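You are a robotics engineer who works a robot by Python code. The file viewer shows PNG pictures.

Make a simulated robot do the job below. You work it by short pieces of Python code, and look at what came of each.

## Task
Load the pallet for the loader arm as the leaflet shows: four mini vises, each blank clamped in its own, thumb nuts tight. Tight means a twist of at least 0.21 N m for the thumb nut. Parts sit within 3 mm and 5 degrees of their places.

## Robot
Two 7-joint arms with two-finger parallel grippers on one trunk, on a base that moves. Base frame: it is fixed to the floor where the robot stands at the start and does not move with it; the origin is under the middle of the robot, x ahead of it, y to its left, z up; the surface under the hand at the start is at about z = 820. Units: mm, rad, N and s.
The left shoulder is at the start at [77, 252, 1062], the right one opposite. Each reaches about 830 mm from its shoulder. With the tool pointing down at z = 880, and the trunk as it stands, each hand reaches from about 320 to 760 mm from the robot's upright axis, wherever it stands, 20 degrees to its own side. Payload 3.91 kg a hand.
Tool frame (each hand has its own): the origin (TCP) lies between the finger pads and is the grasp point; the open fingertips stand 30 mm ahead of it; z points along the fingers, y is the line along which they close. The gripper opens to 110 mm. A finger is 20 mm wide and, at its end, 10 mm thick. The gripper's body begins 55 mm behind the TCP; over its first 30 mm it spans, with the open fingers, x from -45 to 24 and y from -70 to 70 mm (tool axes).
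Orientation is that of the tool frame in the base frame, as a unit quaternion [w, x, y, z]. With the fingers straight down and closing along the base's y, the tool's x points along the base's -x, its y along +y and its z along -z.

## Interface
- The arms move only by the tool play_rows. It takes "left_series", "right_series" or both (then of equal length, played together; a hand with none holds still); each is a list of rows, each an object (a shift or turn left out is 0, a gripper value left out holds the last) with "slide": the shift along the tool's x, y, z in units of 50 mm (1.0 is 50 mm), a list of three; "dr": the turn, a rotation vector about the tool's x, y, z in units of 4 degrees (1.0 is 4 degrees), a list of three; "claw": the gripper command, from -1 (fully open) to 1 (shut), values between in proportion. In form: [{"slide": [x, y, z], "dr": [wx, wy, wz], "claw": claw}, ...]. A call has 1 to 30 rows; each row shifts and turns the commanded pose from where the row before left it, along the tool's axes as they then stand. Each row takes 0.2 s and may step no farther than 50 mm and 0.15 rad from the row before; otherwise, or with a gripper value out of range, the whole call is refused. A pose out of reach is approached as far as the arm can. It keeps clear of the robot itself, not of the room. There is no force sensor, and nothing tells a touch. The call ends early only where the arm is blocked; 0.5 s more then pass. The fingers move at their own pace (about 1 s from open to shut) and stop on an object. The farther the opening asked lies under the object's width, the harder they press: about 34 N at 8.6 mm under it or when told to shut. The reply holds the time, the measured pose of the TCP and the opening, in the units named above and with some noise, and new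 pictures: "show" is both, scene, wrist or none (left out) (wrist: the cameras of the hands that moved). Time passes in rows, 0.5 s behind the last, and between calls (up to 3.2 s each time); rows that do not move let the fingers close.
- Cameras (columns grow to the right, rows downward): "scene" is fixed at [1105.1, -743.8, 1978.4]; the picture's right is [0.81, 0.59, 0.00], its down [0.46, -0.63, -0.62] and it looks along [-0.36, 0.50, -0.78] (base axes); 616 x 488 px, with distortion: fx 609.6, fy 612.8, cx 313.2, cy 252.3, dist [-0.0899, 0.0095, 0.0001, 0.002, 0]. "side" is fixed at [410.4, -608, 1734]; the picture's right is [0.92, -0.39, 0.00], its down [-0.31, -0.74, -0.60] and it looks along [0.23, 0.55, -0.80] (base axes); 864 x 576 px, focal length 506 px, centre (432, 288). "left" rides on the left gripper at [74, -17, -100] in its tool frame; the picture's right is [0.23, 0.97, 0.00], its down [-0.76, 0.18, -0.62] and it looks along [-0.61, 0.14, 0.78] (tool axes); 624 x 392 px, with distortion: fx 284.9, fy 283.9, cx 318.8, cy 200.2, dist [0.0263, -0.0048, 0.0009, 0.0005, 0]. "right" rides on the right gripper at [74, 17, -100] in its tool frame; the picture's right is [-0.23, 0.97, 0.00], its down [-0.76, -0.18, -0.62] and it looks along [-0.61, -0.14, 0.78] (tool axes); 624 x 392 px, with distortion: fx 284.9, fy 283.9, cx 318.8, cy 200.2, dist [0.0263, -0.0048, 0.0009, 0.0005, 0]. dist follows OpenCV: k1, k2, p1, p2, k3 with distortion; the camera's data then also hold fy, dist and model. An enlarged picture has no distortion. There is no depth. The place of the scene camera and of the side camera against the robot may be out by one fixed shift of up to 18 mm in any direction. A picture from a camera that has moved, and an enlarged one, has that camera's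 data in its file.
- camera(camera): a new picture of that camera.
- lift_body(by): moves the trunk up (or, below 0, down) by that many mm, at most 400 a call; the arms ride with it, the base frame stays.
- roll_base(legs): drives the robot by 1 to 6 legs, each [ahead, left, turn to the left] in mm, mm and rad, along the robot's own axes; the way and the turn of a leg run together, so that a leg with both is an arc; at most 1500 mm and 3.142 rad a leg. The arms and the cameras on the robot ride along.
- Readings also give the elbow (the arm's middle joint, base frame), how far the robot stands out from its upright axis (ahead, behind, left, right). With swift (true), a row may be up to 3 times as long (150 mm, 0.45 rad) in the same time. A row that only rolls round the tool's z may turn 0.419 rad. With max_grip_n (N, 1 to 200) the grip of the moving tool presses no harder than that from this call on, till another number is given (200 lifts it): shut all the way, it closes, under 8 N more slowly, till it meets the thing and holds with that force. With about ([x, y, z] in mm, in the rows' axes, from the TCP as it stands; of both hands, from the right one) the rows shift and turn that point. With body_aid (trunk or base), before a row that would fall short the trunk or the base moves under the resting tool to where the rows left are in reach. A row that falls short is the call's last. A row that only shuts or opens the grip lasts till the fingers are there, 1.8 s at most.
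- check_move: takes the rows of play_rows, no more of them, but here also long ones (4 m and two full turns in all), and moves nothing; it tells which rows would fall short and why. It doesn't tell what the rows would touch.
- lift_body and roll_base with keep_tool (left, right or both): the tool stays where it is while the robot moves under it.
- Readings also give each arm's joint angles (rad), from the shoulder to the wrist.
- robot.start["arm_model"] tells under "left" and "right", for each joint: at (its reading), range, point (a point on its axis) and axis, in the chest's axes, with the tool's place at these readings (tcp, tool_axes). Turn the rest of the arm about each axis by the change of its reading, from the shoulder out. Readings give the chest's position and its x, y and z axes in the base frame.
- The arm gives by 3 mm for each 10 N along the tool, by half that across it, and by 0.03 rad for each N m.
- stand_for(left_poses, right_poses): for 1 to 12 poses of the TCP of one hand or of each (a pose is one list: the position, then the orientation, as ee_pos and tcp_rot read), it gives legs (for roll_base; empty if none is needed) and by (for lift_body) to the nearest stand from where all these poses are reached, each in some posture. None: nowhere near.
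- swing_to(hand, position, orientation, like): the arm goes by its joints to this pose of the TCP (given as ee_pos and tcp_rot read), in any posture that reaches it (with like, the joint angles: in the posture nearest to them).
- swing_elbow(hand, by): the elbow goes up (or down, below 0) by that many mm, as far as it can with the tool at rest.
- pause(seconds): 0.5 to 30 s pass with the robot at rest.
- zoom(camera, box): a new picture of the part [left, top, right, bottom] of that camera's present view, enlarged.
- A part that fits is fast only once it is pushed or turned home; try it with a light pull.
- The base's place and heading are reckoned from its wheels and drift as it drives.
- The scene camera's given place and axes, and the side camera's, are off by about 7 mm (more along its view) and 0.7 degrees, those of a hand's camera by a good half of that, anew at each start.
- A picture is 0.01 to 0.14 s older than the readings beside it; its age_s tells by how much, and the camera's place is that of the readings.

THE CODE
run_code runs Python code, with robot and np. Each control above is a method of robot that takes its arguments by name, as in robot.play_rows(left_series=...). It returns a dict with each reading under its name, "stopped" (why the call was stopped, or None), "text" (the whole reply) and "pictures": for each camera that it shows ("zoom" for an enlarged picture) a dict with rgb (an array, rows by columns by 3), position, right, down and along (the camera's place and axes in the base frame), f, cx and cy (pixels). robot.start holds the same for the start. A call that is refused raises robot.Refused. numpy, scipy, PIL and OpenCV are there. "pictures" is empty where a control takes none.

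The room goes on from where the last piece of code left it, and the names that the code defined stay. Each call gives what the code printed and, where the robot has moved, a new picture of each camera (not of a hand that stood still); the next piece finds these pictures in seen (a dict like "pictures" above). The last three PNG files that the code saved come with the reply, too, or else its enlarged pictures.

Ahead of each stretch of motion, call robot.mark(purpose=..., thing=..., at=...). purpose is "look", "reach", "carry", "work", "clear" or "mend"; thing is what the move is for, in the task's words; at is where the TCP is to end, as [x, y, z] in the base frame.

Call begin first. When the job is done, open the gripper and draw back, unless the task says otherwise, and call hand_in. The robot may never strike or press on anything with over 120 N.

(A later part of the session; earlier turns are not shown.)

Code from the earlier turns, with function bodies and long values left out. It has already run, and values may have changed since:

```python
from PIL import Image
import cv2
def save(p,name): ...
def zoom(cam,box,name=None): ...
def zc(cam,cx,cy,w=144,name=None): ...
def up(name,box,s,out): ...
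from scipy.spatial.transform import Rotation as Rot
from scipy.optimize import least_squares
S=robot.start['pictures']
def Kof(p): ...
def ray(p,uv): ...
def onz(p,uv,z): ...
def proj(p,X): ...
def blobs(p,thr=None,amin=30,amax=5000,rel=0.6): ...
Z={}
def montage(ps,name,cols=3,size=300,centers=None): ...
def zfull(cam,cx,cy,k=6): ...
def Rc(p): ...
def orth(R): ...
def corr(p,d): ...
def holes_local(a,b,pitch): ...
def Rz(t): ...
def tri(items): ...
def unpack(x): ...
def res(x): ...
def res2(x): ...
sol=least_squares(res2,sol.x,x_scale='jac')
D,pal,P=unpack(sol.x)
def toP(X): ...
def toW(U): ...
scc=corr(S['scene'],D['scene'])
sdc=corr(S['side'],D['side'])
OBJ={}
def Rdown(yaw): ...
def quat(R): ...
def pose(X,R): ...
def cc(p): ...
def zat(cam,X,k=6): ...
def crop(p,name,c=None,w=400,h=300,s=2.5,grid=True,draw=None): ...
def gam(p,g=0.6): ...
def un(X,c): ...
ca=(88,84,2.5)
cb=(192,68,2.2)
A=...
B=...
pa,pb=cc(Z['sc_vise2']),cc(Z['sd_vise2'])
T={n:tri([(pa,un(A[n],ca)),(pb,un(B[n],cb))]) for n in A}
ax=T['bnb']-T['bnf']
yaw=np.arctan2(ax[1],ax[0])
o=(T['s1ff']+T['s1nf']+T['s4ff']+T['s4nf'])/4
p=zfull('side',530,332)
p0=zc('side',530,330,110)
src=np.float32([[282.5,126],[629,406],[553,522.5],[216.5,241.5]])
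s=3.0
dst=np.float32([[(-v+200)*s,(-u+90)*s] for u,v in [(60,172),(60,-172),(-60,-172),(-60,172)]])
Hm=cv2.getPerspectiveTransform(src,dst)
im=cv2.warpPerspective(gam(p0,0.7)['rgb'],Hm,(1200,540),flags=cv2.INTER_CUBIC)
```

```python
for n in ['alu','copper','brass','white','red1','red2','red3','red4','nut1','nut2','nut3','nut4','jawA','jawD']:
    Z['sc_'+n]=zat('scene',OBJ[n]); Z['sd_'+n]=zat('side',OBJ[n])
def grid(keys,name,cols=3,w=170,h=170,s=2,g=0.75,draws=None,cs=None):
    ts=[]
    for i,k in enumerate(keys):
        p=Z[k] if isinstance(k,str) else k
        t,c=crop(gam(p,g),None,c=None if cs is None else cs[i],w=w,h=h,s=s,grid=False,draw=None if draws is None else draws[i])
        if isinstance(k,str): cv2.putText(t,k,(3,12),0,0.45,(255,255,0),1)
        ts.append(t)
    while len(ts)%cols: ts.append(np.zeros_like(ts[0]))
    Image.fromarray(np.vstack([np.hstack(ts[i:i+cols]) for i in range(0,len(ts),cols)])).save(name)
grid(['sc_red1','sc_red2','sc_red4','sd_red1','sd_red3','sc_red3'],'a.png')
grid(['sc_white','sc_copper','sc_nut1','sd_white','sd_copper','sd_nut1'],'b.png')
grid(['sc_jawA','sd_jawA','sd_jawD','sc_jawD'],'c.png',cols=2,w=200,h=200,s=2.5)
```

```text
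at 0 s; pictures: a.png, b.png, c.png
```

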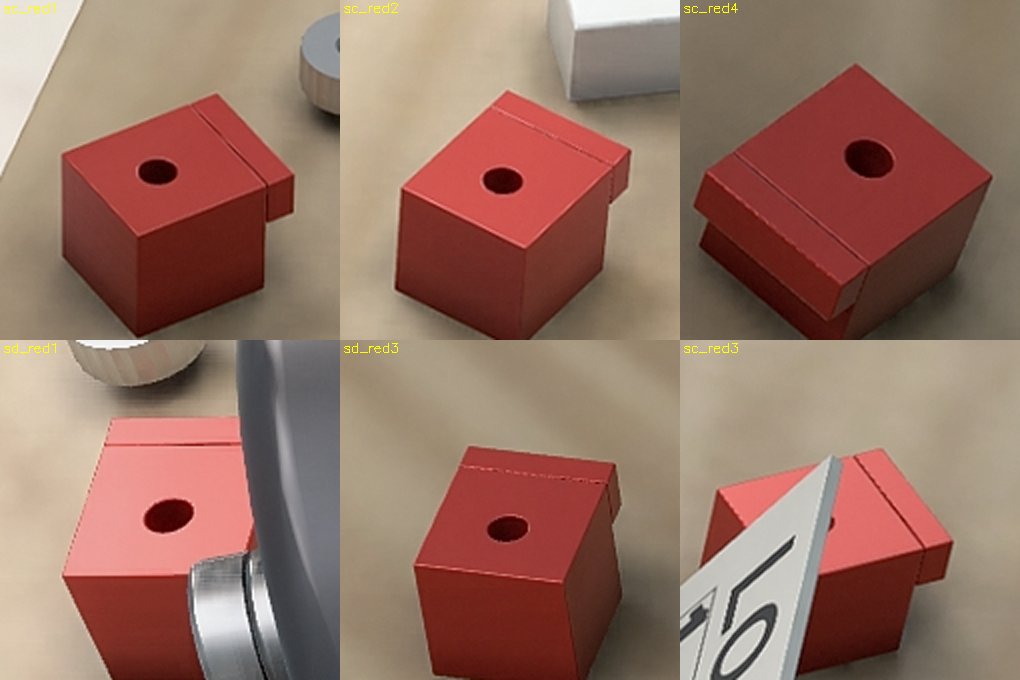

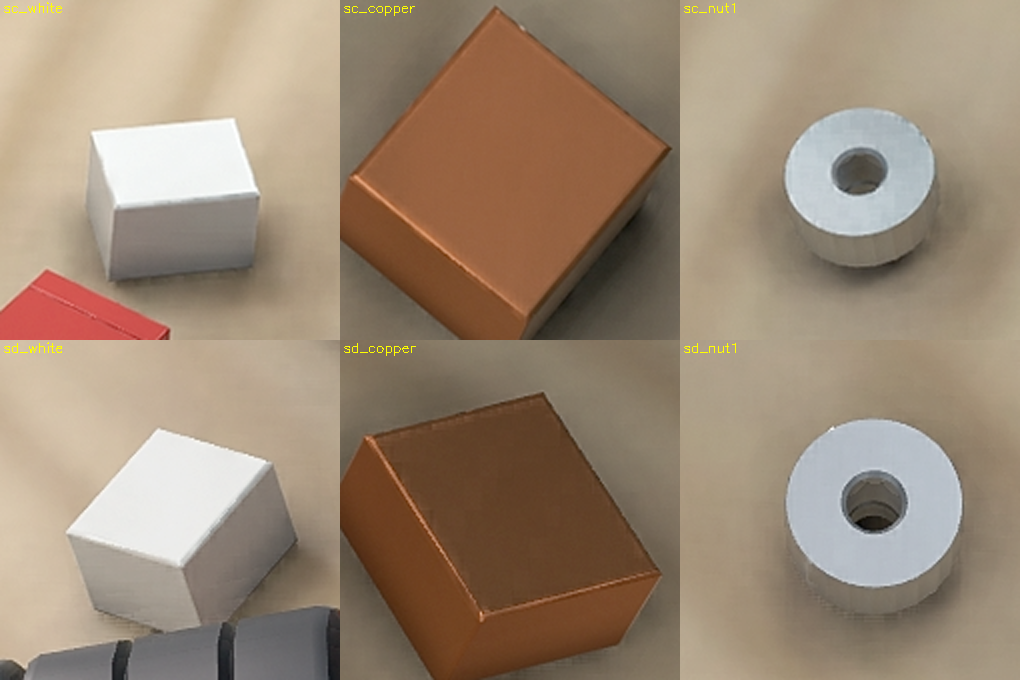

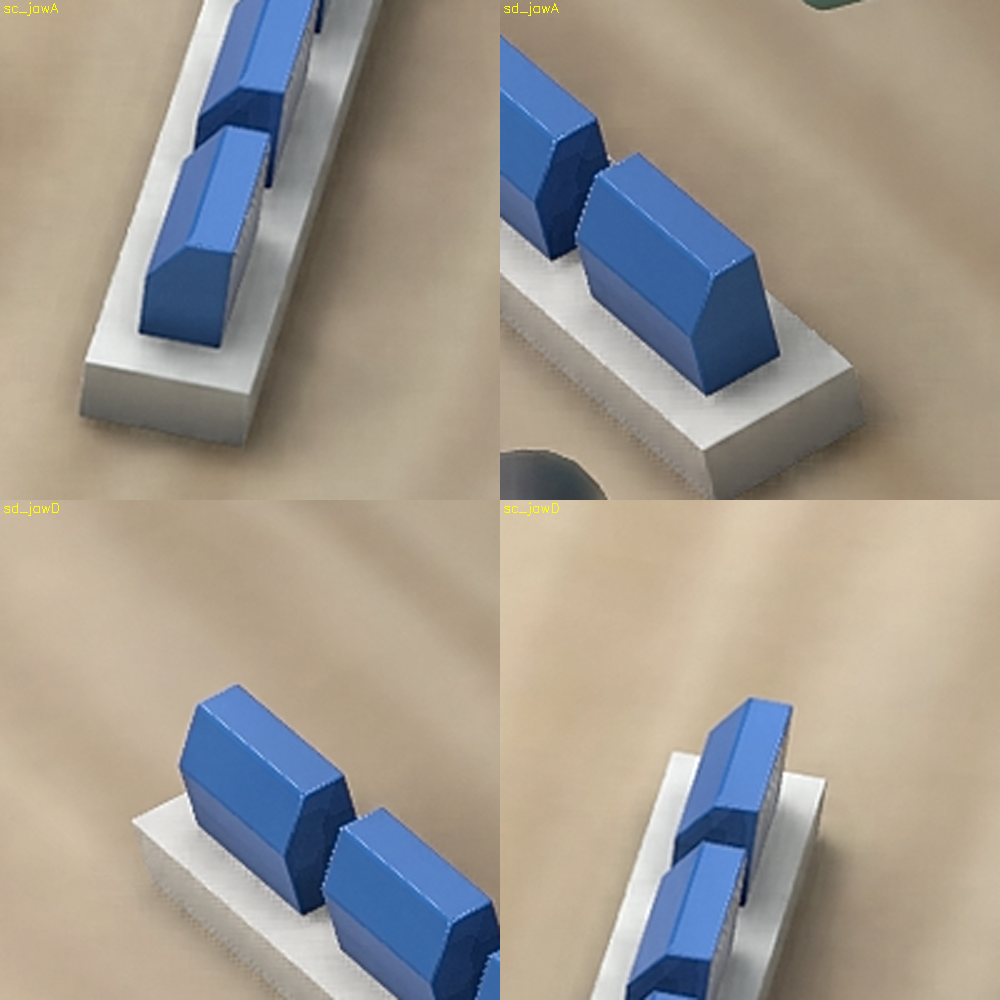

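```python
src='''
import numpy as np, cv2
from scipy import ndimage as ndi
from scipy.spatial import ConvexHull
def boxv(x0,x1,y0,y1,z0,z1): return np.array([[x,y,z] for x in (x0,x1) for y in (y0,y1) for z in (z0,z1)],float)
def boxe(x0,x1,y0,y1,z0,z1,which='tvb'):
    c=[(x0,y0),(x1,y0),(x1,y1),(x0,y1)]; E=[]
    for i in range(4):
        a,b=c[i],c[(i+1)%4]
        if 't' in which: E.append(((*a,z1),(*b,z1)))
        if 'b' in which: E.append(((*a,z0),(*b,z0)))
        if 'v' in which: E.append(((*a,z0),(*a,z1)))
    return E
def cylv(x,y,r,z0,z1,n=24):
    t=np.linspace(0,2*np.pi,n,endpoint=False); return np.array([[x+r*np.cos(a),y+r*np.sin(a),z] for a in t for z in (z0,z1)])
def circe(x,y,z,r,n=24):
    t=np.linspace(0,2*np.pi,n+1); k=1/np.cos(np.pi/n)
    return [((x+k*r*np.cos(a),y+k*r*np.sin(a),z),(x+k*r*np.cos(b),y+k*r*np.sin(b),z)) for a,b in zip(t[:-1],t[1:])]
def sile(x,y,r,z0,z1,cam):
    d=np.array([cam[0]-x,cam[1]-y]); L=np.linalg.norm(d); a=np.arctan2(d[1],d[0]); b=np.arccos(min(r/L,1))
    return [((x+r*np.cos(t),y+r*np.sin(t),z0),(x+r*np.cos(t),y+r*np.sin(t),z1)) for t in (a+b,a-b)]
def m_box(d,cam):
    L,W,H=d; a=(-L/2,L/2,-W/2,W/2,0,H); return boxe(*a),[boxv(*a)]
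def m_red(d,cam):
    xb,xf,xl,W,H,hl,r=d   # origin on the hole's axis at the bottom, lip toward -x
    w=W/2
    E=[((xb,-w,H),(xb,w,H)),((xl,-w,H),(xl,w,H)),((xl,-w,hl),(xl,w,hl)),((xb,-w,0),(xb,w,0)),((xf,-w,0),(xf,w,0))]
    for y in (-w,w): E+=[((xl,y,H),(xb,y,H)),((xf,y,0),(xb,y,0)),((xb,y,0),(xb,y,H)),((xf,y,0),(xf,y,hl)),((xl,y,hl),(xl,y,H)),((xl,y,hl),(xf,y,hl))]
    return E+circe(0,0,H,r,16),[boxv(xf,xb,-w,w,0,H),boxv(xl,xf,-w,w,hl,H)]
def m_nut(d,cam):
    R,H,r=d; return circe(0,0,H,R)+circe(0,0,0,R)+circe(0,0,H,r,16)+sile(0,0,R,0,H,cam),[cylv(0,0,R-0.1,0,H)]
def m_jaw(d,cam):
    T,W,H,h,t=d  # flat face toward +x
    pr=[(-T/2,0),(T/2,0),(T/2,H),(T/2-t,H),(-T/2,h)]; E=[]
    for i in range(5):
        a,b=pr[i],pr[(i+1)%5]
        E.append(((a[0],-W/2,a[1]),(a[0],W/2,a[1])))
        for y in (-W/2,W/2): E.append(((a[0],y,a[1]),(b[0],y,b[1])))
    return E,[np.array([[x,y,z] for x,z in pr for y in (-W/2,W/2)])]
def m_vise(d,cam):
    L,W,F,s0,sw,sl,xs,zs,rs=d  # origin: middle of the body's underside, stud toward +x
    E=boxe(-L/2,L/2,-W/2,W/2,0,F,'vb')
    for i in range(4): E+=boxe(s0+12*i-sw/2,s0+12*i+sw/2,-sl/2,sl/2,0,F,'t')
    E+=[((-L/2,-17,F),(-L/2,17,F))]
    E+=sile(xs,0,rs,F+4,zs-18,cam)+circe(xs,0,zs,rs-1,12)
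    So=[boxv(-L/2,L/2,-W/2,W/2,0,F),boxv(25.4,L/2,-W/2,W/2,F,F+3),cylv(xs,0,rs-0.2,F,zs-1)]
    for sg in (-1,1):
        y=sorted((sg*18,sg*W/2)); So+=[boxv(-L/2,25.4,*y,F,F+3.5),boxv(25.4,L/2,*y,F,F+9)]
    return E,So
def hull(V): return ConvexHull(V).equations
def hidden(P,cam,eqs,eps=0.25):
    out=np.zeros(len(P),bool); Dv=cam-P
    for q in eqs:
        num=-(P@q[:,:3].T+q[:,3]+eps); den=Dv@q[:,:3].T
        with np.errstate(divide='ignore',invalid='ignore'): t=num/den
        lo=np.where(den<0,t,-np.inf).max(1); hi=np.where(den>0,t,np.inf).min(1)
        out|=(np.maximum(lo,0)<np.minimum(hi,1))
    return out
'''
open('mdl.py','w').write(src); exec(src)
def pimg(p):
    if '_f' not in p:
        a=(np.asarray(p['rgb']).astype(np.float32)/255)**0.6*255
        p['_f']=np.stack([ndi.gaussian_filter(a[...,i],0.8) for i in range(3)],-1)
    return p['_f']
def samples(E,step):
    idx=[];fr=[]
    for i,(a,b) in enumerate(E):
        L=np.linalg.norm(np.subtract(b,a)); n=max(1,int(L/step))
        for t in ((np.arange(n)+0.5)/n if L<5 else 1.2/L+(1-2.4/L)*(np.arange(n)+0.5)/n): idx.append(i); fr.append(t)
    return np.array(idx),np.array(fr)
def find_edges(p,uv,tg,rng,thr=1.5):
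    im=pimg(p); H,W=im.shape[:2]; nr=np.c_[-tg[:,1],tg[:,0]]
    s=np.arange(-rng-1,rng+1.01,0.5); prof=0
    for o in (-2,-1,0,1,2):
        Q=uv[:,None,:]+nr[:,None,:]*s[None,:,None]+tg[:,None,:]*o
        prof=prof+cv2.remap(im,Q[...,0].astype(np.float32),Q[...,1].astype(np.float32),cv2.INTER_LINEAR,borderMode=cv2.BORDER_REPLICATE)/5
    g=np.linalg.norm(prof[:,2:]-prof[:,:-2],axis=2); s=s[1:-1]
    pk=(g[:,1:-1]>=g[:,:-2])&(g[:,1:-1]>=g[:,2:])
    sc=np.where(pk,np.sqrt(g[:,1:-1])*np.exp(-0.5*(s[1:-1]/(rng*0.8))**2),0); j=sc.argmax(1)+1; i=np.arange(len(uv))
    a,b,c=g[i,j-1],g[i,j],g[i,j+1]; off=s[j]+0.5*0.5*(a-c)/np.minimum(a-2*b+c,-1e-6)
    ok=(b>thr)&(sc.max(1)>0)&(uv[:,0]>3)&(uv[:,0]<W-4)&(uv[:,1]>3)&(uv[:,1]<H-4)
    return uv+nr*off[:,None],nr,ok
def Tm(R,t):
    T=np.eye(4); T[:3,:3]=R; T[:3,3]=t; return T
def app(T,X): return np.asarray(X,float)@T[:3,:3].T+T[:3,3]
def inv(T): return Tm(T[:3,:3].T,-T[:3,:3].T@T[:3,3])
def T6(x): return Tm(Rz(x[3])@Rot.from_rotvec([x[4],x[5],0]).as_matrix(),x[:3])
def gather(p,model,dims,T,rng,occ=(),step=1.5,mask=None):
    cam=app(inv(T),p['position']); E,So=model(dims,cam); idx,fr=samples(E,step); E=np.array(E,float)
    Pl=E[idx,0]*(1-fr[:,None])+E[idx,1]*fr[:,None]; Pw=app(T,Pl)
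    vis=~hidden(Pl,cam,[hull(v) for v in So])
    if len(occ): vis&=~hidden(Pw,np.array(p['position']),occ,eps=0)
    vis&=((Pw-p['position'])@p['along'])>10
    idx,fr,Pw=idx[vis],fr[vis],Pw[vis]
    if len(idx)<2: return None
    dW=(E[idx,1]-E[idx,0])@T[:3,:3].T; dW/=np.linalg.norm(dW,axis=1,keepdims=True)
    uv=proj(p,Pw); tg=proj(p,Pw+dW*0.1)-uv; tg/=np.linalg.norm(tg,axis=1,keepdims=True)+1e-12
    q,nr,ok=find_edges(p,uv,tg,rng)
    if mask is not None: ok&=mask(uv)
    return dict(idx=idx[ok],fr=fr[ok],q=q[ok],nr=nr[ok],uv=uv[ok],tg=tg[ok])
def eres(p,model,dims,T,G):
    E=np.array(model(dims,app(inv(T),p['position']))[0],float)
    Pl=E[G['idx'],0]*(1-G['fr'][:,None])+E[G['idx'],1]*G['fr'][:,None]
    return ((np.atleast_2d(proj(p,app(T,Pl)))-G['q'])*G['nr']).sum(1)
def fit(ps,model,dims,x,sig=(20,20,20,1,1e-5,1e-5),dsig=None,rngs=(12,8,5,3,2),occ=(),masks=None,pre=None,show=None,verbose=True,fs=0.7):
    x=np.r_[x,np.zeros(6-len(x))].astype(float); dims=np.array(dims,float); x0=x.copy(); d0=dims.copy(); pre=np.eye(4) if pre is None else pre
    nd=0 if dsig is None else len(dims)
    for rng in rngs:
        Gs=[gather(p,model,dims,pre@T6(x),rng,occ,mask=None if masks is None else masks[i]) for i,p in enumerate(ps)]
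        def f(y):
            d=y[6:] if nd else dims; T=pre@T6(y[:6]); r=np.concatenate([eres(p,model,d,T,G) for p,G in zip(ps,Gs) if G is not None and len(G['idx'])])
            c=max(fs,rng/4); r=np.sign(r)*c*np.sqrt(np.log1p((r/c)**2))/2
            return np.r_[r,(y[:6]-x0)/np.array(sig),((y[6:]-d0)/np.array(dsig) if nd else [])]
        so=least_squares(f,np.r_[x,dims] if nd else x,x_scale=np.r_[1,1,1,.02,.02,.02,np.ones(nd)]); x=so.x[:6]
        if nd: dims=so.x[6:]
    rs=[eres(p,model,dims,pre@T6(x),G) if G is not None and len(G['idx']) else np.zeros(1) for p,G in zip(ps,Gs)]
    if verbose: print('  fit',x[:3],np.degrees(x[3:]),dims if nd else '','|',[(len(r),round(float(np.median(abs(r))),2)) for r in rs])
    return x,dims
def overlay(p,model,dims,T,occ=(),col=(0,255,0)):
    cam=app(inv(T),p['position']); E,So=model(dims,cam); idx,fr=samples(E,1.5); E=np.array(E,float)
    Pl=E[idx,0]*(1-fr[:,None])+E[idx,1]*fr[:,None]; vis=~hidden(Pl,cam,[hull(v) for v in So])
    if len(occ): vis&=~hidden(app(T,Pl),np.array(p['position']),occ,eps=0)
    d=E[idx,1]-E[idx,0]; d/=np.linalg.norm(d,axis=1,keepdims=True)
    a=proj(p,app(T,Pl-d*0.3)); b=proj(p,app(T,Pl+d*0.3))
    return [(u,v,col) for u,v,k in zip(a,b,vis) if k and abs(u).max()<5000]
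def gpick(k,tile,X,w=170,s=2):
    p=Z[k]; H,W=p['rgb'].shape[:2]; return un(X,(int(W/2-w/2),int(H/2-w/2),s))
def pick3(k,X,z,w=170,s=2): return onz(cc(Z[k]),gpick(k,0,X,w,s),z)
ZT=823.0
POSE={};DIM={}
# initial guesses from picked corners
def init_box(k,c,z):
    Q=np.array([pick3(k,X,z) for X in c]); e1=(Q[1]-Q[0]+Q[2]-Q[3])/2; e2=(Q[3]-Q[0]+Q[2]-Q[1])/2
    return Q.mean(0),np.arctan2(e1[1],e1[0]),np.linalg.norm(e1),np.linalg.norm(e2)
for n,c in [('white',[(91,131),(115,208),(260,193),(235,119)]),('copper',[(12,177),(156,5),(332,149),(186,315)])]:
    o,y,L,W=init_box('sc_'+n,c,ZT+24); print(n,o,np.degrees(y),L,W)
    POSE[n],DIM[n]=fit([cc(Z['sc_'+n]),cc(Z['sd_'+n])],m_box,[L,W,24],[o[0],o[1],ZT,y],dsig=[5,5,5])
for n,k,c in [('red1','sc_red1',[(218,94),(62,155),(138,236),(294,175)]),('red2','sc_red2',[(166,90),(61,188),(187,248),(291,149)]),('red3','sd_red3',[(128,106),(74,226),(225,242),(276,122)]),('red4','sc_red4',[(27,172),(176,63),(313,177),(162,287)])]:
    o,y,L,W=init_box(k,c,ZT+34); print(n,o,np.degrees(y),L,W); o=o+Rz(y)@[5.5,0,0]
    ps={'red1':['sc_red1'],'red2':['sc_red2'],'red3':['sd_red3'],'red4':['sc_red4']}[n]
    POSE[n],DIM[n]=fit([cc(Z[k]) for k in ps],m_red,[16.5,-19.5,-27.5,35,34,22,5],[o[0],o[1],ZT,y],sig=(20,20,0.01,1,1e-5,1e-5),dsig=[3]*7)
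ks=['sc_white','sd_white','sc_copper','sc_red1','sd_red3','sc_red4']
grid(ks,'a.png',w=200,h=200,s=1.7,draws=[overlay(cc(Z[k]),m_red if 'red' in k else m_box,DIM[k[3:]],T6(POSE[k[3:]])) for k in ks])
```

```text
white [403.74 490.37 847.  ] -44.91432854975624 28.768599414600278 35.81050617358777
  fit [401.5  493.96 821.4 ] [-45.01   0.    -0.  ] [29.06 35.73 22.15] | [(168, 0.27), (162, 0.25)]
copper [1048.76 -202.28  847.  ] 82.21975594117463 40.51826795591553 35.155094173262285
  fit [1048.36 -201.14  821.07] [83.11 -0.    0.  ] [40.97 35.42 23.26] | [(196, 0.45), (194, 0.21)]
red1 [296.19 382.36 857.  ] -112.3678190162678 43.801984473395706 34.962979160686395
  fit [291.93 379.77 823.  ] [-112.74   -0.      0.  ] [ 16.35 -19.61 -27.56  35.51  31.53  20.21   4.51] | [(232, 0.07)]
red2 [424.34 406.22 857.  ] -90.3224957945034 43.73452267126944 35.38502351492333
  fit [422.72 403.16 823.  ] [-90.36   0.     0.  ] [ 16.41 -19.59 -27.52  35.52  31.51  19.97   4.53] | [(233, 0.12)]
red3 [640.11 552.07 857.  ] -123.15602510904573 44.147093542407355 35.42490123810023
  fit [637.44 550.95 823.  ] [-123.7    0.     0. ] [ 16.45 -19.85 -27.71  35.32  31.37  19.92   4.5 ] | [(232, 0.11)]
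red4 [931.44 201.89 857.  ] 74.58689703215343 43.800660527830324 35.423216733301764
  fit [932.48 209.03 823.  ] [74.37 -0.   -0.  ] [ 16.25 -19.12 -27.9   35.42  32.31  20.59   4.61] | [(248, 0.13)]
at 0 s; pictures: a.png
```

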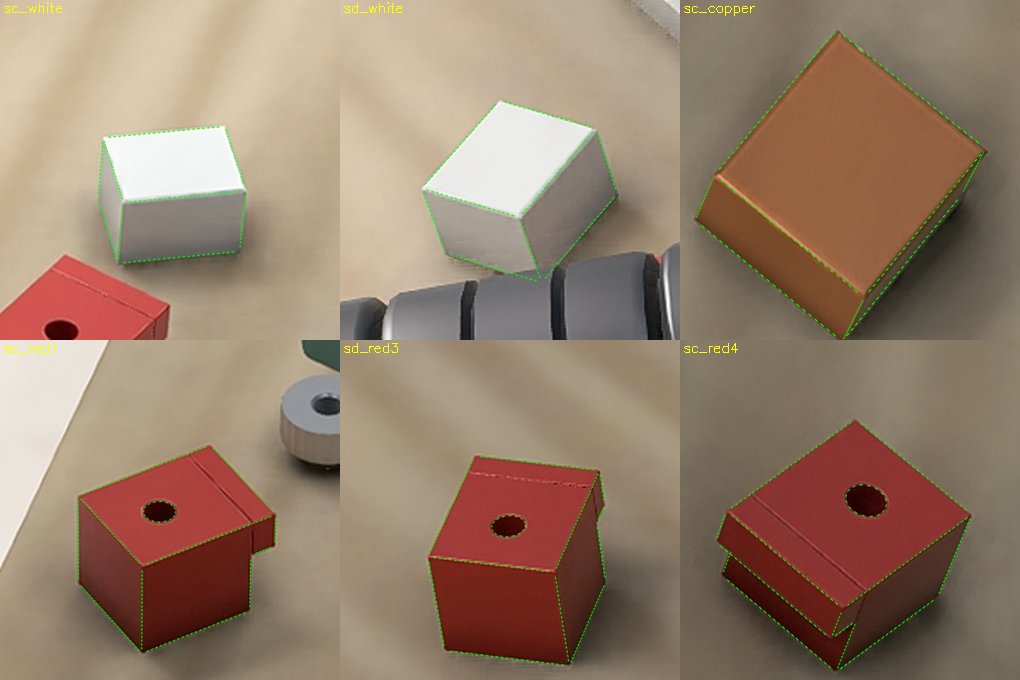

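```python
ZT=821.5
DV=[123.2,45.6,23,-50,7.8,30.2,45.1,76.2,4]
def init2(k,Xa,Xb,z,c=None):
    a=onz(cc(Z[k]),Xa,z); b=onz(cc(Z[k]),Xb,z); return a,b
o2=o=(T['bnf']+T['bnb'])/2+Rz(yaw)@[0,22.8,0]
POSE['vise2'],DV2=fit([cc(Z['sc_vise2']),cc(Z['sd_vise2'])],m_vise,DV,[*o2,yaw],dsig=[1]*9,rngs=(4,3,2,2))
DV=DV2
# other vises: from stud top and front of slots in the first scene picture
def vinit(top,front):
    a=onz(scc,top,POSE['vise2'][2]+76); b=onz(scc,front,POSE['vise2'][2]+23); y=np.arctan2(*(a-b)[1::-1]); c=a-Rz(y)@[45.1,0,0]; return [c[0],c[1],POSE['vise2'][2],y]
def scpx(k,uv,box): # earlier zoom -> rough
    pass
for n in ['vise1','vise3','vise4']:
    crop(gam(Z['sc_'+n]),None)
grid(['sc_vise1','sc_vise3','sc_vise4','sd_vise1','sd_vise3','sc_alu'],'a.png',w=480,h=480,s=0.75)
grid(['sd_alu','sd_brass','sc_brass'],'b.png',w=300,h=300,s=1.2)
DN=[13,12,5]
for n in ['nut1','nut2','nut3','nut4']:
    ps=[cc(Z['sc_'+n])]+([cc(Z['sd_'+n])] if n in('nut1','nut2') else [])
    POSE[n],d=fit(ps,m_nut,DN,[*OBJ[n][:2],ZT,0],sig=(20,20,5 if len(ps)>1 else .01,1e-5,1e-5,1e-5),dsig=[2]*3,rngs=(16,12,8,5,3,2))
    DIM[n]=d
ks=['sc_nut1','sd_nut1','sc_nut2','sd_nut2','sc_nut3','sc_nut4']
grid(ks,'c.png',w=130,h=130,s=2.2,draws=[overlay(cc(Z[k]),m_nut,DIM[k[3:]],T6(POSE[k[3:]])) for k in ks])
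```

```text
fit [ 637.02 -383.67  836.27] [ 9.5 -0.   0. ] [123.51  45.69  23.72 -49.99   7.75  30.42  45.    76.9    3.86] | [(431, 0.16), (420, 0.13)]
  fit [ 555.98 -261.45  826.05] [0. 0. 0.] [13.57 11.07  5.08] | [(104, 0.1), (105, 0.16)]
  fit [290.14 465.37 826.06] [-0. -0. -0.] [13.71 10.86  4.9 ] | [(105, 0.33), (106, 0.18)]
  fit [742.4  449.81 821.5 ] [-0.  0.  0.] [13.64 11.05  4.99] | [(104, 0.06)]
  fit [932.11 126.09 821.5 ] [ 0.  0. -0.] [13.65 11.07  5.11] | [(101, 0.12)]
at 0 s; pictures: a.png, b.png, c.png
```

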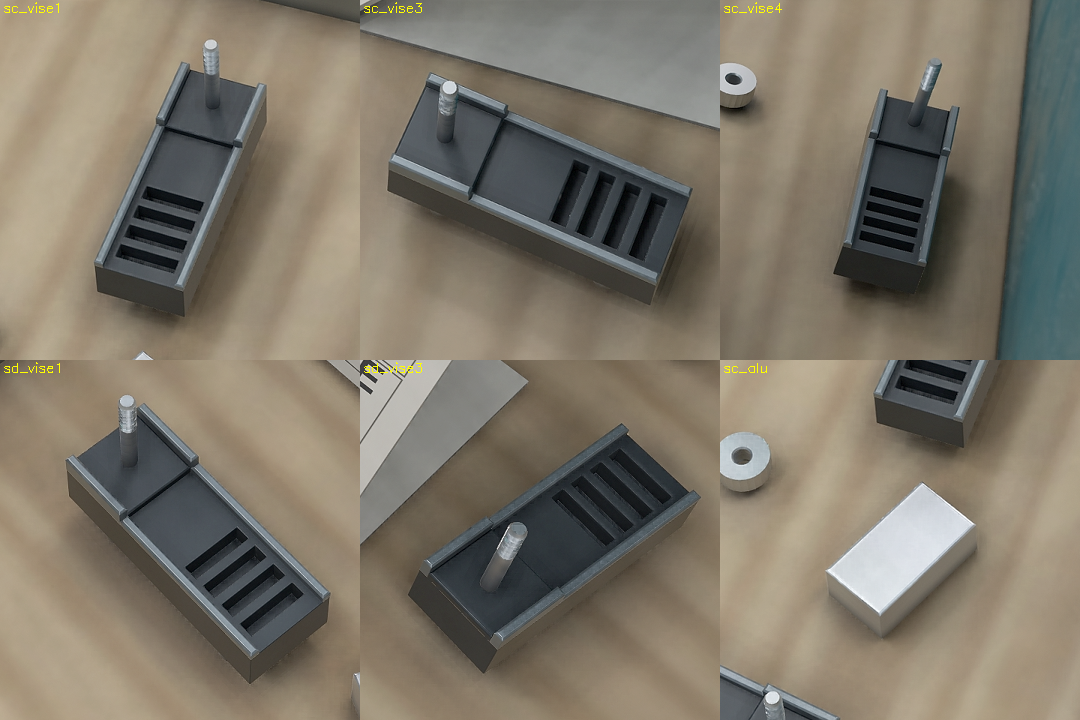

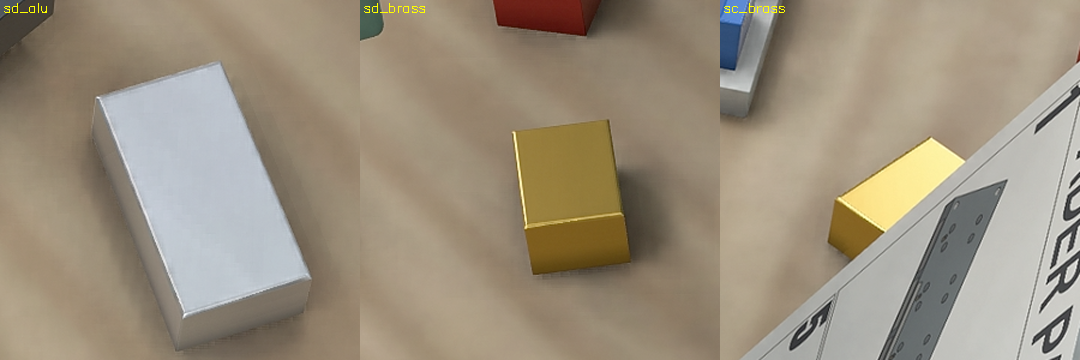

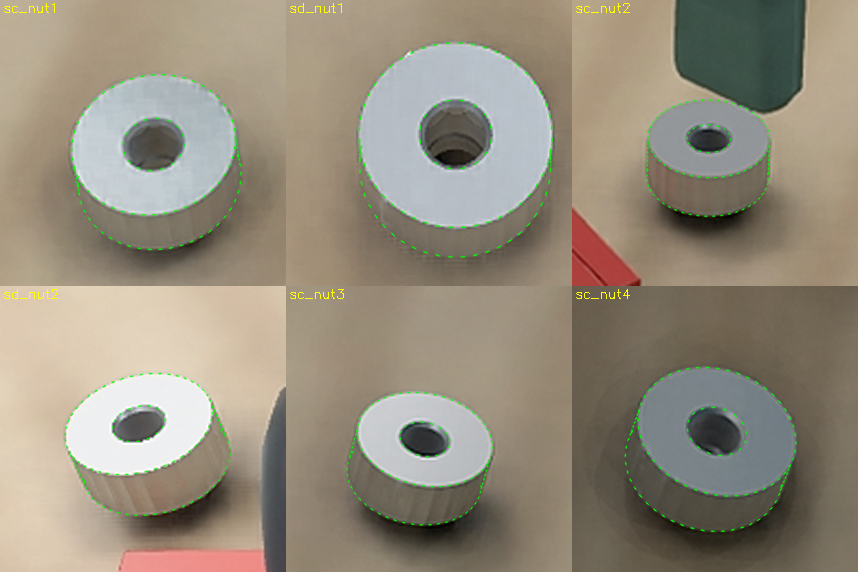

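```python
def gp(k,X,w,s,z):
    p=Z[k]; H,W=p['rgb'].shape[:2]; return onz(cc(p),un(X,(int(W/2-w/2),int(H/2-w/2),s)),z)
zv=POSE['vise2'][2]
for n,top,fr in [('vise1',(211,46),(139,278)),('vise3',(88,88),(313,235)),('vise4',(213,63),(166,256))]:
    a=gp('sc_'+n,top,480,.75,zv+77); b=gp('sc_'+n,fr,480,.75,zv+23.7); y=np.arctan2(a[1]-b[1],a[0]-b[0]); c=a-Rz(y)@[45,0,0]
    ps=[cc(Z['sc_'+n])]+([cc(Z['sd_'+n])] if n!='vise4' else [])
    print(n,c,np.degrees(y)); POSE[n],_=fit(ps,m_vise,DV,[c[0],c[1],zv,y],sig=(20,20,3 if len(ps)>1 else .01,1,1e-5,1e-5),rngs=(7,5,3,2))
for n,c in [('alu',[(96,97),(183,316),(310,279),(221,62)]),('brass',[(153,131),(165,228),(263,214),(249,120)])]:
    Q=np.array([gp('sd_'+n,X,300,1.2,ZT+23) for X in c]); e1=(Q[1]-Q[0]+Q[2]-Q[3])/2; e2=(Q[3]-Q[0]+Q[2]-Q[1])/2; o=Q.mean(0)
    ps=[cc(Z['sd_'+n])]+([cc(Z['sc_'+n])] if n=='alu' else [])
    POSE[n],DIM[n]=fit(ps,m_box,[np.linalg.norm(e1),np.linalg.norm(e2),23],[o[0],o[1],ZT,np.arctan2(e1[1],e1[0])],sig=(20,20,3 if len(ps)>1 else .01,1,1e-5,1e-5),dsig=[3,3,3],rngs=(6,4,3,2))
for n in ['nut3','nut4']:
    o=onz(cc(Z['sc_'+n]),proj(cc(Z['sc_'+n]),POSE[n][:3]),826); POSE[n],_=fit([cc(Z['sc_'+n])],m_nut,[13.6,11,5],[*o,0],sig=(20,20,.01,1e-5,1e-5,1e-5),rngs=(4,3,2))
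# jaw A from picked corners
pa,pb=cc(Z['sc_jawA']),cc(Z['sd_jawA']); ca=(208,144,2.5); cb=(332,188,2.5)
J=[tri([(pa,un(a,ca)),(pb,un(b,cb))]) for a,b in [((139,333),(208,395)),((220,347),(279,355)),((236,253),(251,252)),((187,245),(211,277)),((147,281),(191,335)),((270,132),(138,152)),((225,125),(100,172)),((85,362),(204,450)),((250,395),(352,365))]]
for q in J: print(toP(q))
yj=np.arctan2(*(J[5]-J[2])[1::-1])-np.pi/2; o=(J[0]+J[1])/2+Rz(yj)@[0,17.7,0]
POSE['jaw0'],DJ=fit([pa,pb],m_jaw,[16,35.5,23,13,9],[*o,yj],dsig=[2]*5,rngs=(4,3,2))
for i in (1,2,3):
    for pit in [None]:
        pass
pa2,pb2=cc(Z['sc_jawD']),cc(Z['sd_jawD'])
q=tri([(pa2,un((293,207),ca)),(pb2,un((239,185),cb))]); print(toP(q))
ks=['sc_vise1','sc_vise3','sc_vise4']
grid(ks,'a.png',w=480,h=480,s=.8,draws=[overlay(cc(Z[k]),m_vise,DV,T6(POSE[k[3:]])) for k in ks])
for n in POSE: print(n,toP(POSE[n][:3]),np.degrees(POSE[n][3]-pal[3]).round(1))
```

```text
vise1 [ 600.   -142.23  913.27] 107.74391486876127
  fit [ 599.1  -141.34  836.16] [107.89  -0.    -0.  ]  | [(431, 0.21), (430, 0.2)]
vise3 [ 903.17 -291.97  913.27] -167.20222701785093
  fit [ 903.4  -291.98  836.41] [-168.03    0.     -0.  ]  | [(404, 0.31), (418, 0.27)]
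vise4 [866.84 402.69 913.27] 108.1353902793471
  fit [866.12 404.55 836.27] [106.75   0.    -0.  ]  | [(429, 0.35)]
  fit [ 652.91 -257.13  821.01] [-95.39   0.    -0.  ] [64.8  34.79 22.2 ] | [(238, 0.39), (238, 0.37)]
  fit [608.   430.72 821.5 ] [-102.35   -0.     -0.  ] [52.97 35.58 23.01] | [(227, 0.18)]
  fit [743.78 445.24 826.  ] [-0. -0.  0.]  | [(104, 0.08)]
  fit [932.76 122.77 826.  ] [ 0.  0. -0.]  | [(101, 0.13)]
[ 97.53 260.16 834.46]
[112.99 261.21 833.74]
[113.33 262.72 855.86]
[104.16 261.26 856.7 ]
[ 97.71 260.89 847.18]
[112.79 295.61 858.16]
[104.33 294.29 859.16]
[ 89.36 249.82 833.8 ]
[121.09 250.7  833.05]
  fit [497.81 472.87 834.11] [19.77 -0.   -0.  ] [15.81 36.04 23.26 13.29  8.46] | [(170, 0.27), (163, 0.19)]
[113.15 440.08 857.08]
white [ 21.73 331.17 821.4 ] -64.9
copper [ 393.12 -542.7   821.07] 63.2
red1 [-120.19  261.13  823.  ] -132.7
red2 [ 10.75 238.57 823.  ] -110.3
red3 [262.97 304.38 823.  ] -143.6
red4 [ 423.89 -117.59  823.  ] 54.5
vise2 [ -55.8  -574.21  836.27] -10.4
nut1 [ -90.36 -431.69  826.05] -19.9
nut2 [-92.71 342.22 826.06] -19.9
nut3 [326.94 168.77 826.  ] -19.9
nut4 [ 394.77 -198.79  826.  ] -19.9
vise1 [  -8.9  -333.45  836.16] 88.0
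vise3 [ 225.89 -578.74  836.41] -187.9
vise4 [428.11  88.84 836.27] 86.8
alu [   2.25 -460.64  821.01] -115.3
brass [194.33 201.37 821.5 ] -122.3
jaw0 [105.09 278.54 834.11] -0.1
at 0 s; pictures: a.png
```

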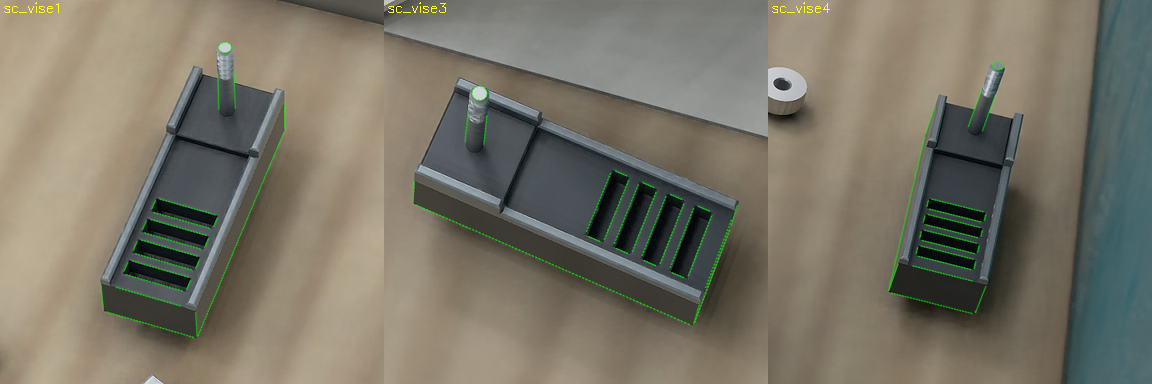

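```python
AM=robot.start['arm_model']
def fk(h,q):
    m=AM[h]; T=np.eye(4); pts=[];axs=[]
    for i in range(7):
        pt=np.array(m['point'][i]); ax=np.array(m['axis'][i]); ax=ax/np.linalg.norm(ax)
        pts.append(app(T,pt)); axs.append(T[:3,:3]@ax)
        R=Rot.from_rotvec(ax*(q[i]-m['at'][i])).as_matrix(); T=T@Tm(R,pt-R@pt)
    return T@Tm(orth(np.array(m['tool_axes']).T),m['tcp']),np.array(pts),np.array(axs)
def chestT(r): return Tm(orth(np.array(r['chest axes']).T),r['chest position'])
RD=robot.start; CH=chestT(RD)
for h in ['left','right']:
    Tt,pt,ax=fk(h,RD[h+'_joint angles']); print(h,(CH@Tt)[:3,3],app(CH,pt)[3],RD[h+'_elbow'],'\n',app(CH,pt))
def onplane(p,uv,n,d):
    r=ray(p,uv)[0]; c=np.array(p['position']); return c+r*(d-c@n)/(r@n)
p=zoom('scene',[130,150,290,380],'a.png'); p['cam']='scene'; Z['legs']=p
p=zoom('scene',[50,0,280,190],'b.png'); p['cam']='scene'; Z['torso']=p
p=zoom('side',[100,330,330,576],'c.png'); p['cam']='side'; Z['legs2']=p
print('toe R',onz(scc,(193,362),10),onz(scc,(199,347),10),'heel',onz(scc,(150,338),10))
for y in [-90,-130,-160]: print('kneeR',y,onplane(scc,(178,292),np.array([0,1,0]),y),'kneeL',onplane(scc,(228,240),np.array([0,1,0]),-y))
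print(tri([(scc,(216,247)),(sdc,(225,430))]))
for zc_ in [100,130,160]:
    n=CH[:3,2]; d=n@CH[:3,3]+zc_
    print(zc_,[app(inv(CH),onplane(c,uv,n,d)) for c,uv in [(sdc,(167,367)),(scc,(72,68)),(scc,(228,68)),(scc,(178,8))]])
```

```text
left [ 505.03  219.28 1174.63] [ 317.51  418.66 1222.39] [318.2, 419.8, 1222.6] 
 [[  76.31  181.7  1062.33]
 [  76.31  251.7  1062.33]
 [ 144.61  309.09 1107.12]
 [ 317.51  418.66 1222.39]
 [ 389.92  368.97 1275.77]
 [ 505.12  219.08 1364.56]
 [ 505.05  219.07 1309.6 ]]
right [ 399.94 -163.67 1134.87] [ 334.6  -428.35 1180.51] [335.1, -425.8, 1180.5] 
 [[  76.31 -182.3  1062.33]
 [  76.31 -252.3  1062.33]
 [ 150.44 -311.82 1092.88]
 [ 334.6  -428.35 1180.51]
 [ 372.23 -350.51 1236.06]
 [ 400.06 -163.45 1324.89]
 [ 399.99 -163.51 1269.93]]
toe R [ 111.32 -133.82   10.  ] [ 86.21 -74.78  10.  ] heel [ -88.24 -158.29   10.  ]
kneeR -90 [ 82.06 -90.   376.96] kneeL [158.62  90.   518.18]
kneeR -130 [ 145.59 -130.    477.09] kneeL [112.76 130.   446.91]
kneeR -160 [ 193.24 -160.    552.19] kneeL [ 78.36 160.   393.45]
[ 82.63  95.62 417.12]
100 [array([  93.14, -143.62,  100.  ]), array([-118.62, -145.18,  100.  ]), array([ 79.89, 160.51, 100.  ]), array([-109.7 ,  172.08,  100.  ])]
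130 [array([  85.9 , -164.54,  130.  ]), array([-106.  , -159.54,  130.  ]), array([ 87.63, 138.65, 130.  ]), array([-97.31, 149.93, 130.  ])]
160 [array([  78.66, -185.46,  160.  ]), array([ -93.38, -173.9 ,  160.  ]), array([ 95.37, 116.78, 160.  ]), array([-84.91, 127.78, 160.  ])]
at 0 s; pictures: a.png, b.png, c.png
```

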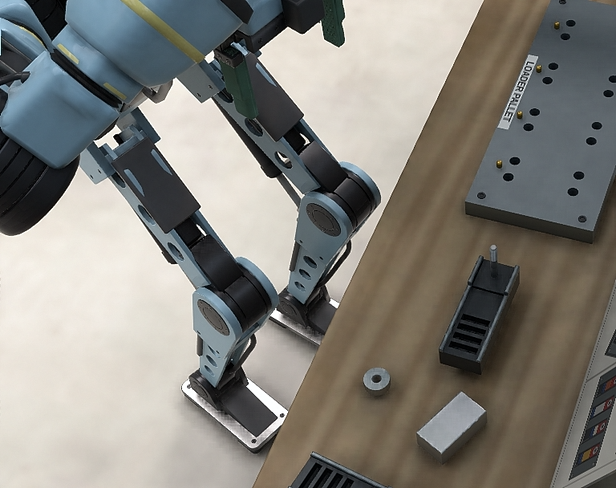

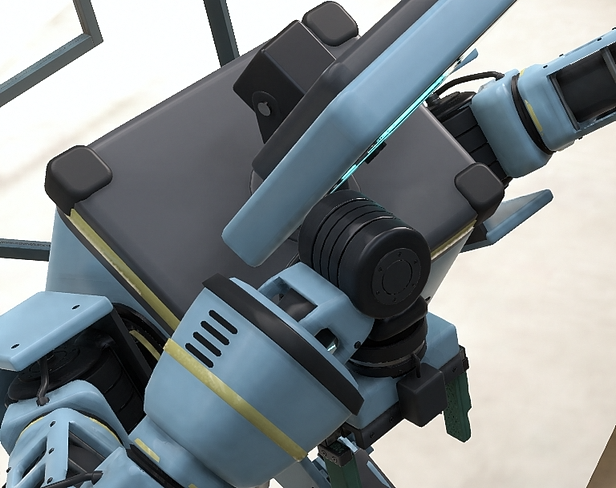

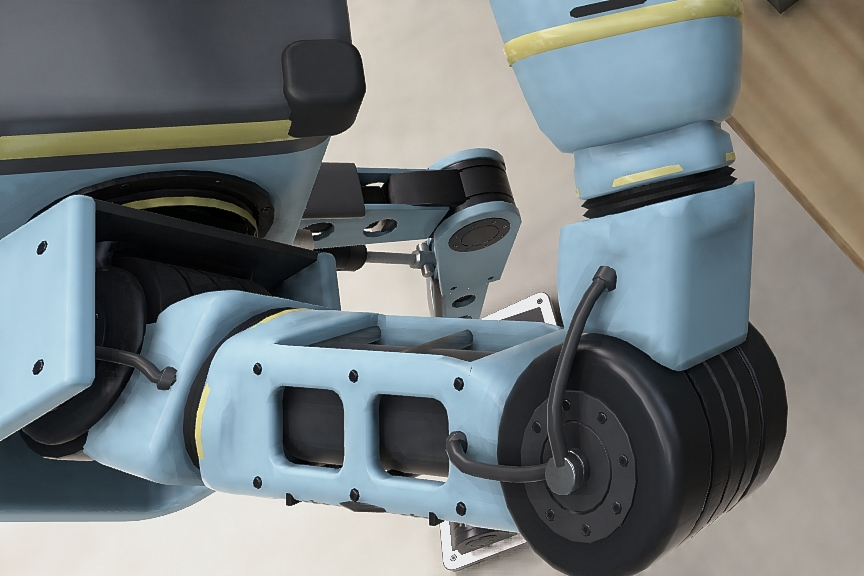

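```python
Z['lf1']=zfull('left',185,150,4); Z['lf2']=zfull('left',455,195,4)
Z['rf1']=zfull('right',185,190,4); Z['rf2']=zfull('right',450,140,4)
def poseT(r,h):
    q=r[h+'_tcp_rot']; return Tm(Rot.from_quat([q[1],q[2],q[3],q[0]]).as_matrix(),r[h+'_ee_pos'])
TL0,TR0=poseT(RD,'left'),poseT(RD,'right')
def fing(w=109.8):
    E=[]
    for sg in (-1,1):
        y=sorted((sg*w/2,sg*(w/2+10))); E+=boxe(-10,10,*y,0,30)
    return E
def drawE(p,T,E,col=(255,255,0)): return [(proj(p,app(T,a)),proj(p,app(T,b)),col) for a,b in E]
ts=[crop(gam(Z[k]),None,w=624,h=392,s=1,draw=drawE(cc(Z[k]),TL0 if k[0]=='l' else TR0,fing()))[0] for k in ['lf1','lf2','rf1','rf2']]
Image.fromarray(np.vstack([np.hstack(ts[:2]),np.hstack(ts[2:])])).save('a.png')
Z['sc_lf']=zat('scene',app(TL0,[0,0,-15]));Z['sd_lf']=zat('side',app(TL0,[0,0,-30]));Z['sc_rf']=zat('scene',app(TR0,[0,0,-15]))
ts=[crop(gam(Z[k]),None,w=440,h=488,s=1,draw=drawE(cc(Z[k]),TL0 if k[3]=='l' else TR0,fing()))[0] for k in ['sc_lf','sd_lf','sc_rf']]
Image.fromarray(np.hstack(ts)).save('b.png')
```

```text
at 0 s; pictures: a.png, b.png
```

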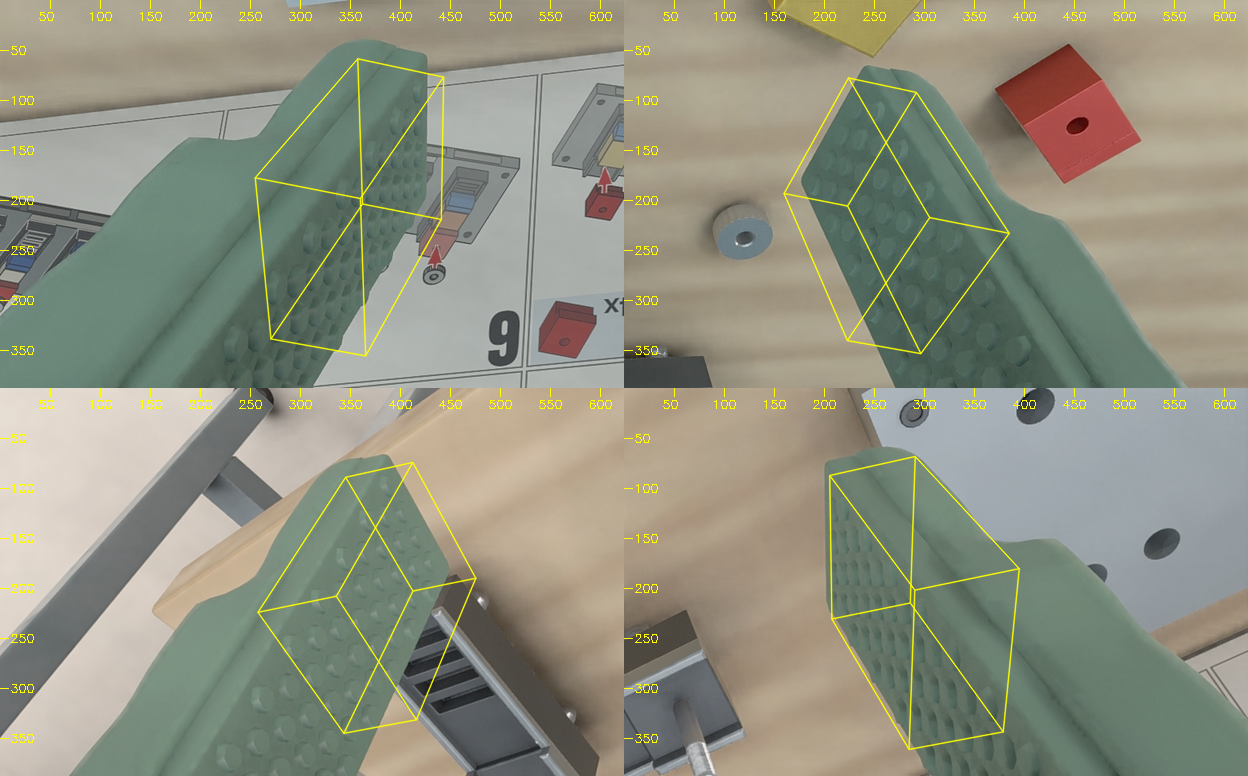

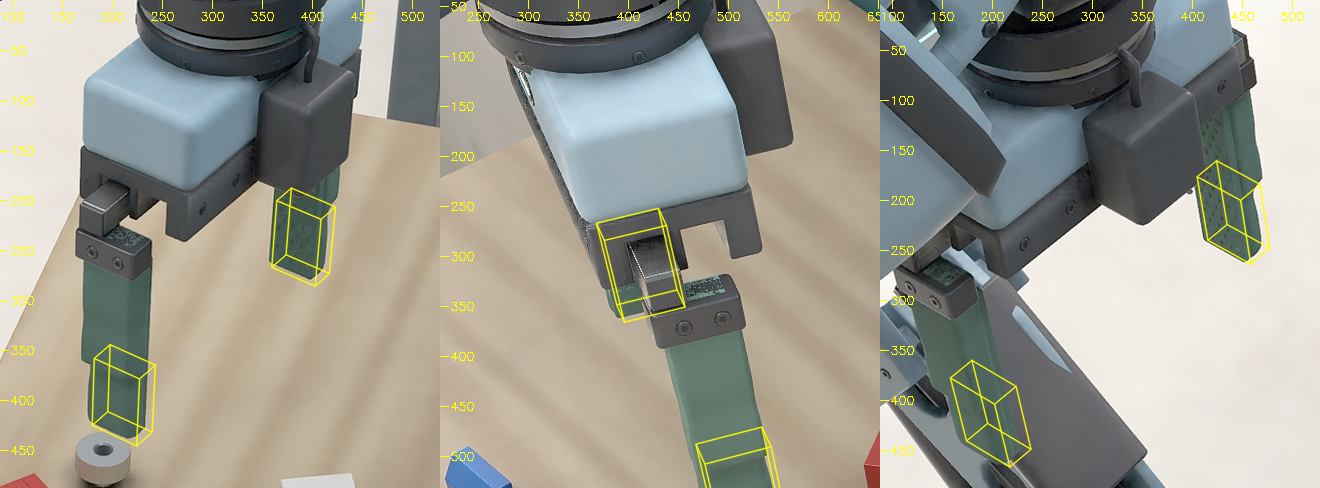

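```python
MOUNT={h:inv(poseT(RD,h))@Tm(orth(Rc(S[h])).T,S[h]['position']) for h in ['left','right']}
for h in MOUNT: print(h,MOUNT[h])
for k in Z: Z[k].setdefault('st',0)
FOBS=[('lf1',(10,-54.9,30),(427,53)),('lf1',(-10,-54.9,30),(427,205)),('lf2',(10,54.9,30),(241,63)),('lf2',(-10,54.9,30),(176,181)),
      ('rf1',(10,-54.95,30),(388,65)),('rf1',(-10,-54.95,30),(450,178)),('rf2',(10,54.95,30),(201,72)),('rf2',(-10,54.95,30),(201,224))]
def camT(p): return Tm(orth(Rc(p)).T,p['position'])
def toolT(p): return camT(p)@inv(MOUNT[p['cam']])
def setT(p,T):
    q=dict(p); q['position']=T[:3,3]; q['right'],q['down'],q['along']=T[:3,:3].T; return q
def fres(Dd,hw=10):
    r=[]
    for k,X,uv in FOBS:
        p=Z[k]; X=np.array(X,float); X[0]*=hw/10; r+=list((proj(corr(p,Dd[p['cam']]),app(toolT(p),X))-uv)/4)
    return np.array(r)
def res3(y):
    x=y[:-1]; return np.r_[res2(x),fres(unpack(x)[0],y[-1]),(y[-1]-10)/1]
so=least_squares(res3,np.r_[sol.x,10],x_scale='jac'); D1,pal1,P1=unpack(so.x[:-1]); print(so.cost,so.x[-1],pal1,np.degrees(pal1[3]),fres(D1,so.x[-1])*4)
for c in D1: print(c,D1[c][:3],np.degrees(D1[c][3:6]),D1[c][6:])
for h in MOUNT:
    q=corr(S[h],D1[h]); print(h,'true mount',app(inv(poseT(RD,h)),q['position']))
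# wall and table edge
p=cc(Z['sc_vise4']); crop(gam(p),'a.png',w=616,h=488,s=1.3)
for uv in [(543,88),(520,300),(503,470)]: print('wall foot',toP(onz(scc,uv,ZT)))
for uv in [(722,325),(340,72)]: print('wall foot side',toP(onz(sdc,uv,ZT)))
for uv in [(163,431),(225,305),(300,160),(330,100)]: print('edge',toP(onz(scc,uv,ZT)))
p=cc(Z['sc_lf'])
for nm,uv,ax,d in [('blue near-top',(170,80),0,21),('rail near low',(272,242),0,-21),('rail far',(447,62),0,-21),('box',(410,192),0,-45)]:
    n=TL0[:3,ax]; print(nm,app(inv(TL0),onplane(p,uv,n,n@TL0[:3,3]+d)))
```

```text
left [[   0.23   -0.76   -0.61   72.94]
 [   0.97    0.18    0.14  -18.45]
 [   0.     -0.62    0.78 -103.4 ]
 [   0.      0.      0.      1.  ]]
right [[ -0.23  -0.76  -0.61  74.07]
 [  0.97  -0.18  -0.14  17.35]
 [  0.    -0.62   0.78 -99.77]
 [  0.     0.     0.     1.  ]]
20.729028065588377 9.941426498264816 [497.69 176.17 841.03   0.35  26.    78.02  82.  ] 19.895645872615663 [ 2.26  1.22  1.07 -2.47 -1.38 -0.08 -3.57  1.57 -1.26  0.06  2.79  5.33 -1.24 -0.12  1.44 -4.58]
scene [ 0.75 -0.28  3.14] [ 0.37 -0.32 -0.43] [-1.89 12.39  1.32]
side [-1.08 -1.3   0.35] [ 0.05 -0.2   0.08] [-1.89 12.39  1.32]
left [-2.21 -2.13  6.74] [ 0.16 -0.12 -0.05] []
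right [3.99 3.44 1.69] [-0.01 -0.01  0.32] []
left true mount [ 69.96 -20.03 -96.8 ]
right true mount [  69.51   20.38 -100.58]
wall foot [501.86 676.62 821.5 ]
wall foot [ 492.95 -166.36  821.5 ]
wall foot [ 497.22 -575.5   821.5 ]
wall foot side [ 500.76 -686.82  821.5 ]
wall foot side [498.37 670.16 821.5 ]
edge [-162.3  -690.66  821.5 ]
edge [-154.18 -373.76  821.5 ]
edge [-133.95  133.17  821.5 ]
edge [-126.53  414.73  821.5 ]
blue near-top [  21.    -61.09 -107.7 ]
rail near low [-21.   -56.97 -58.03]
rail far [-21.    53.46 -71.57]
box [-45.    -6.27 -60.01]
at 0 s; pictures: a.png
```

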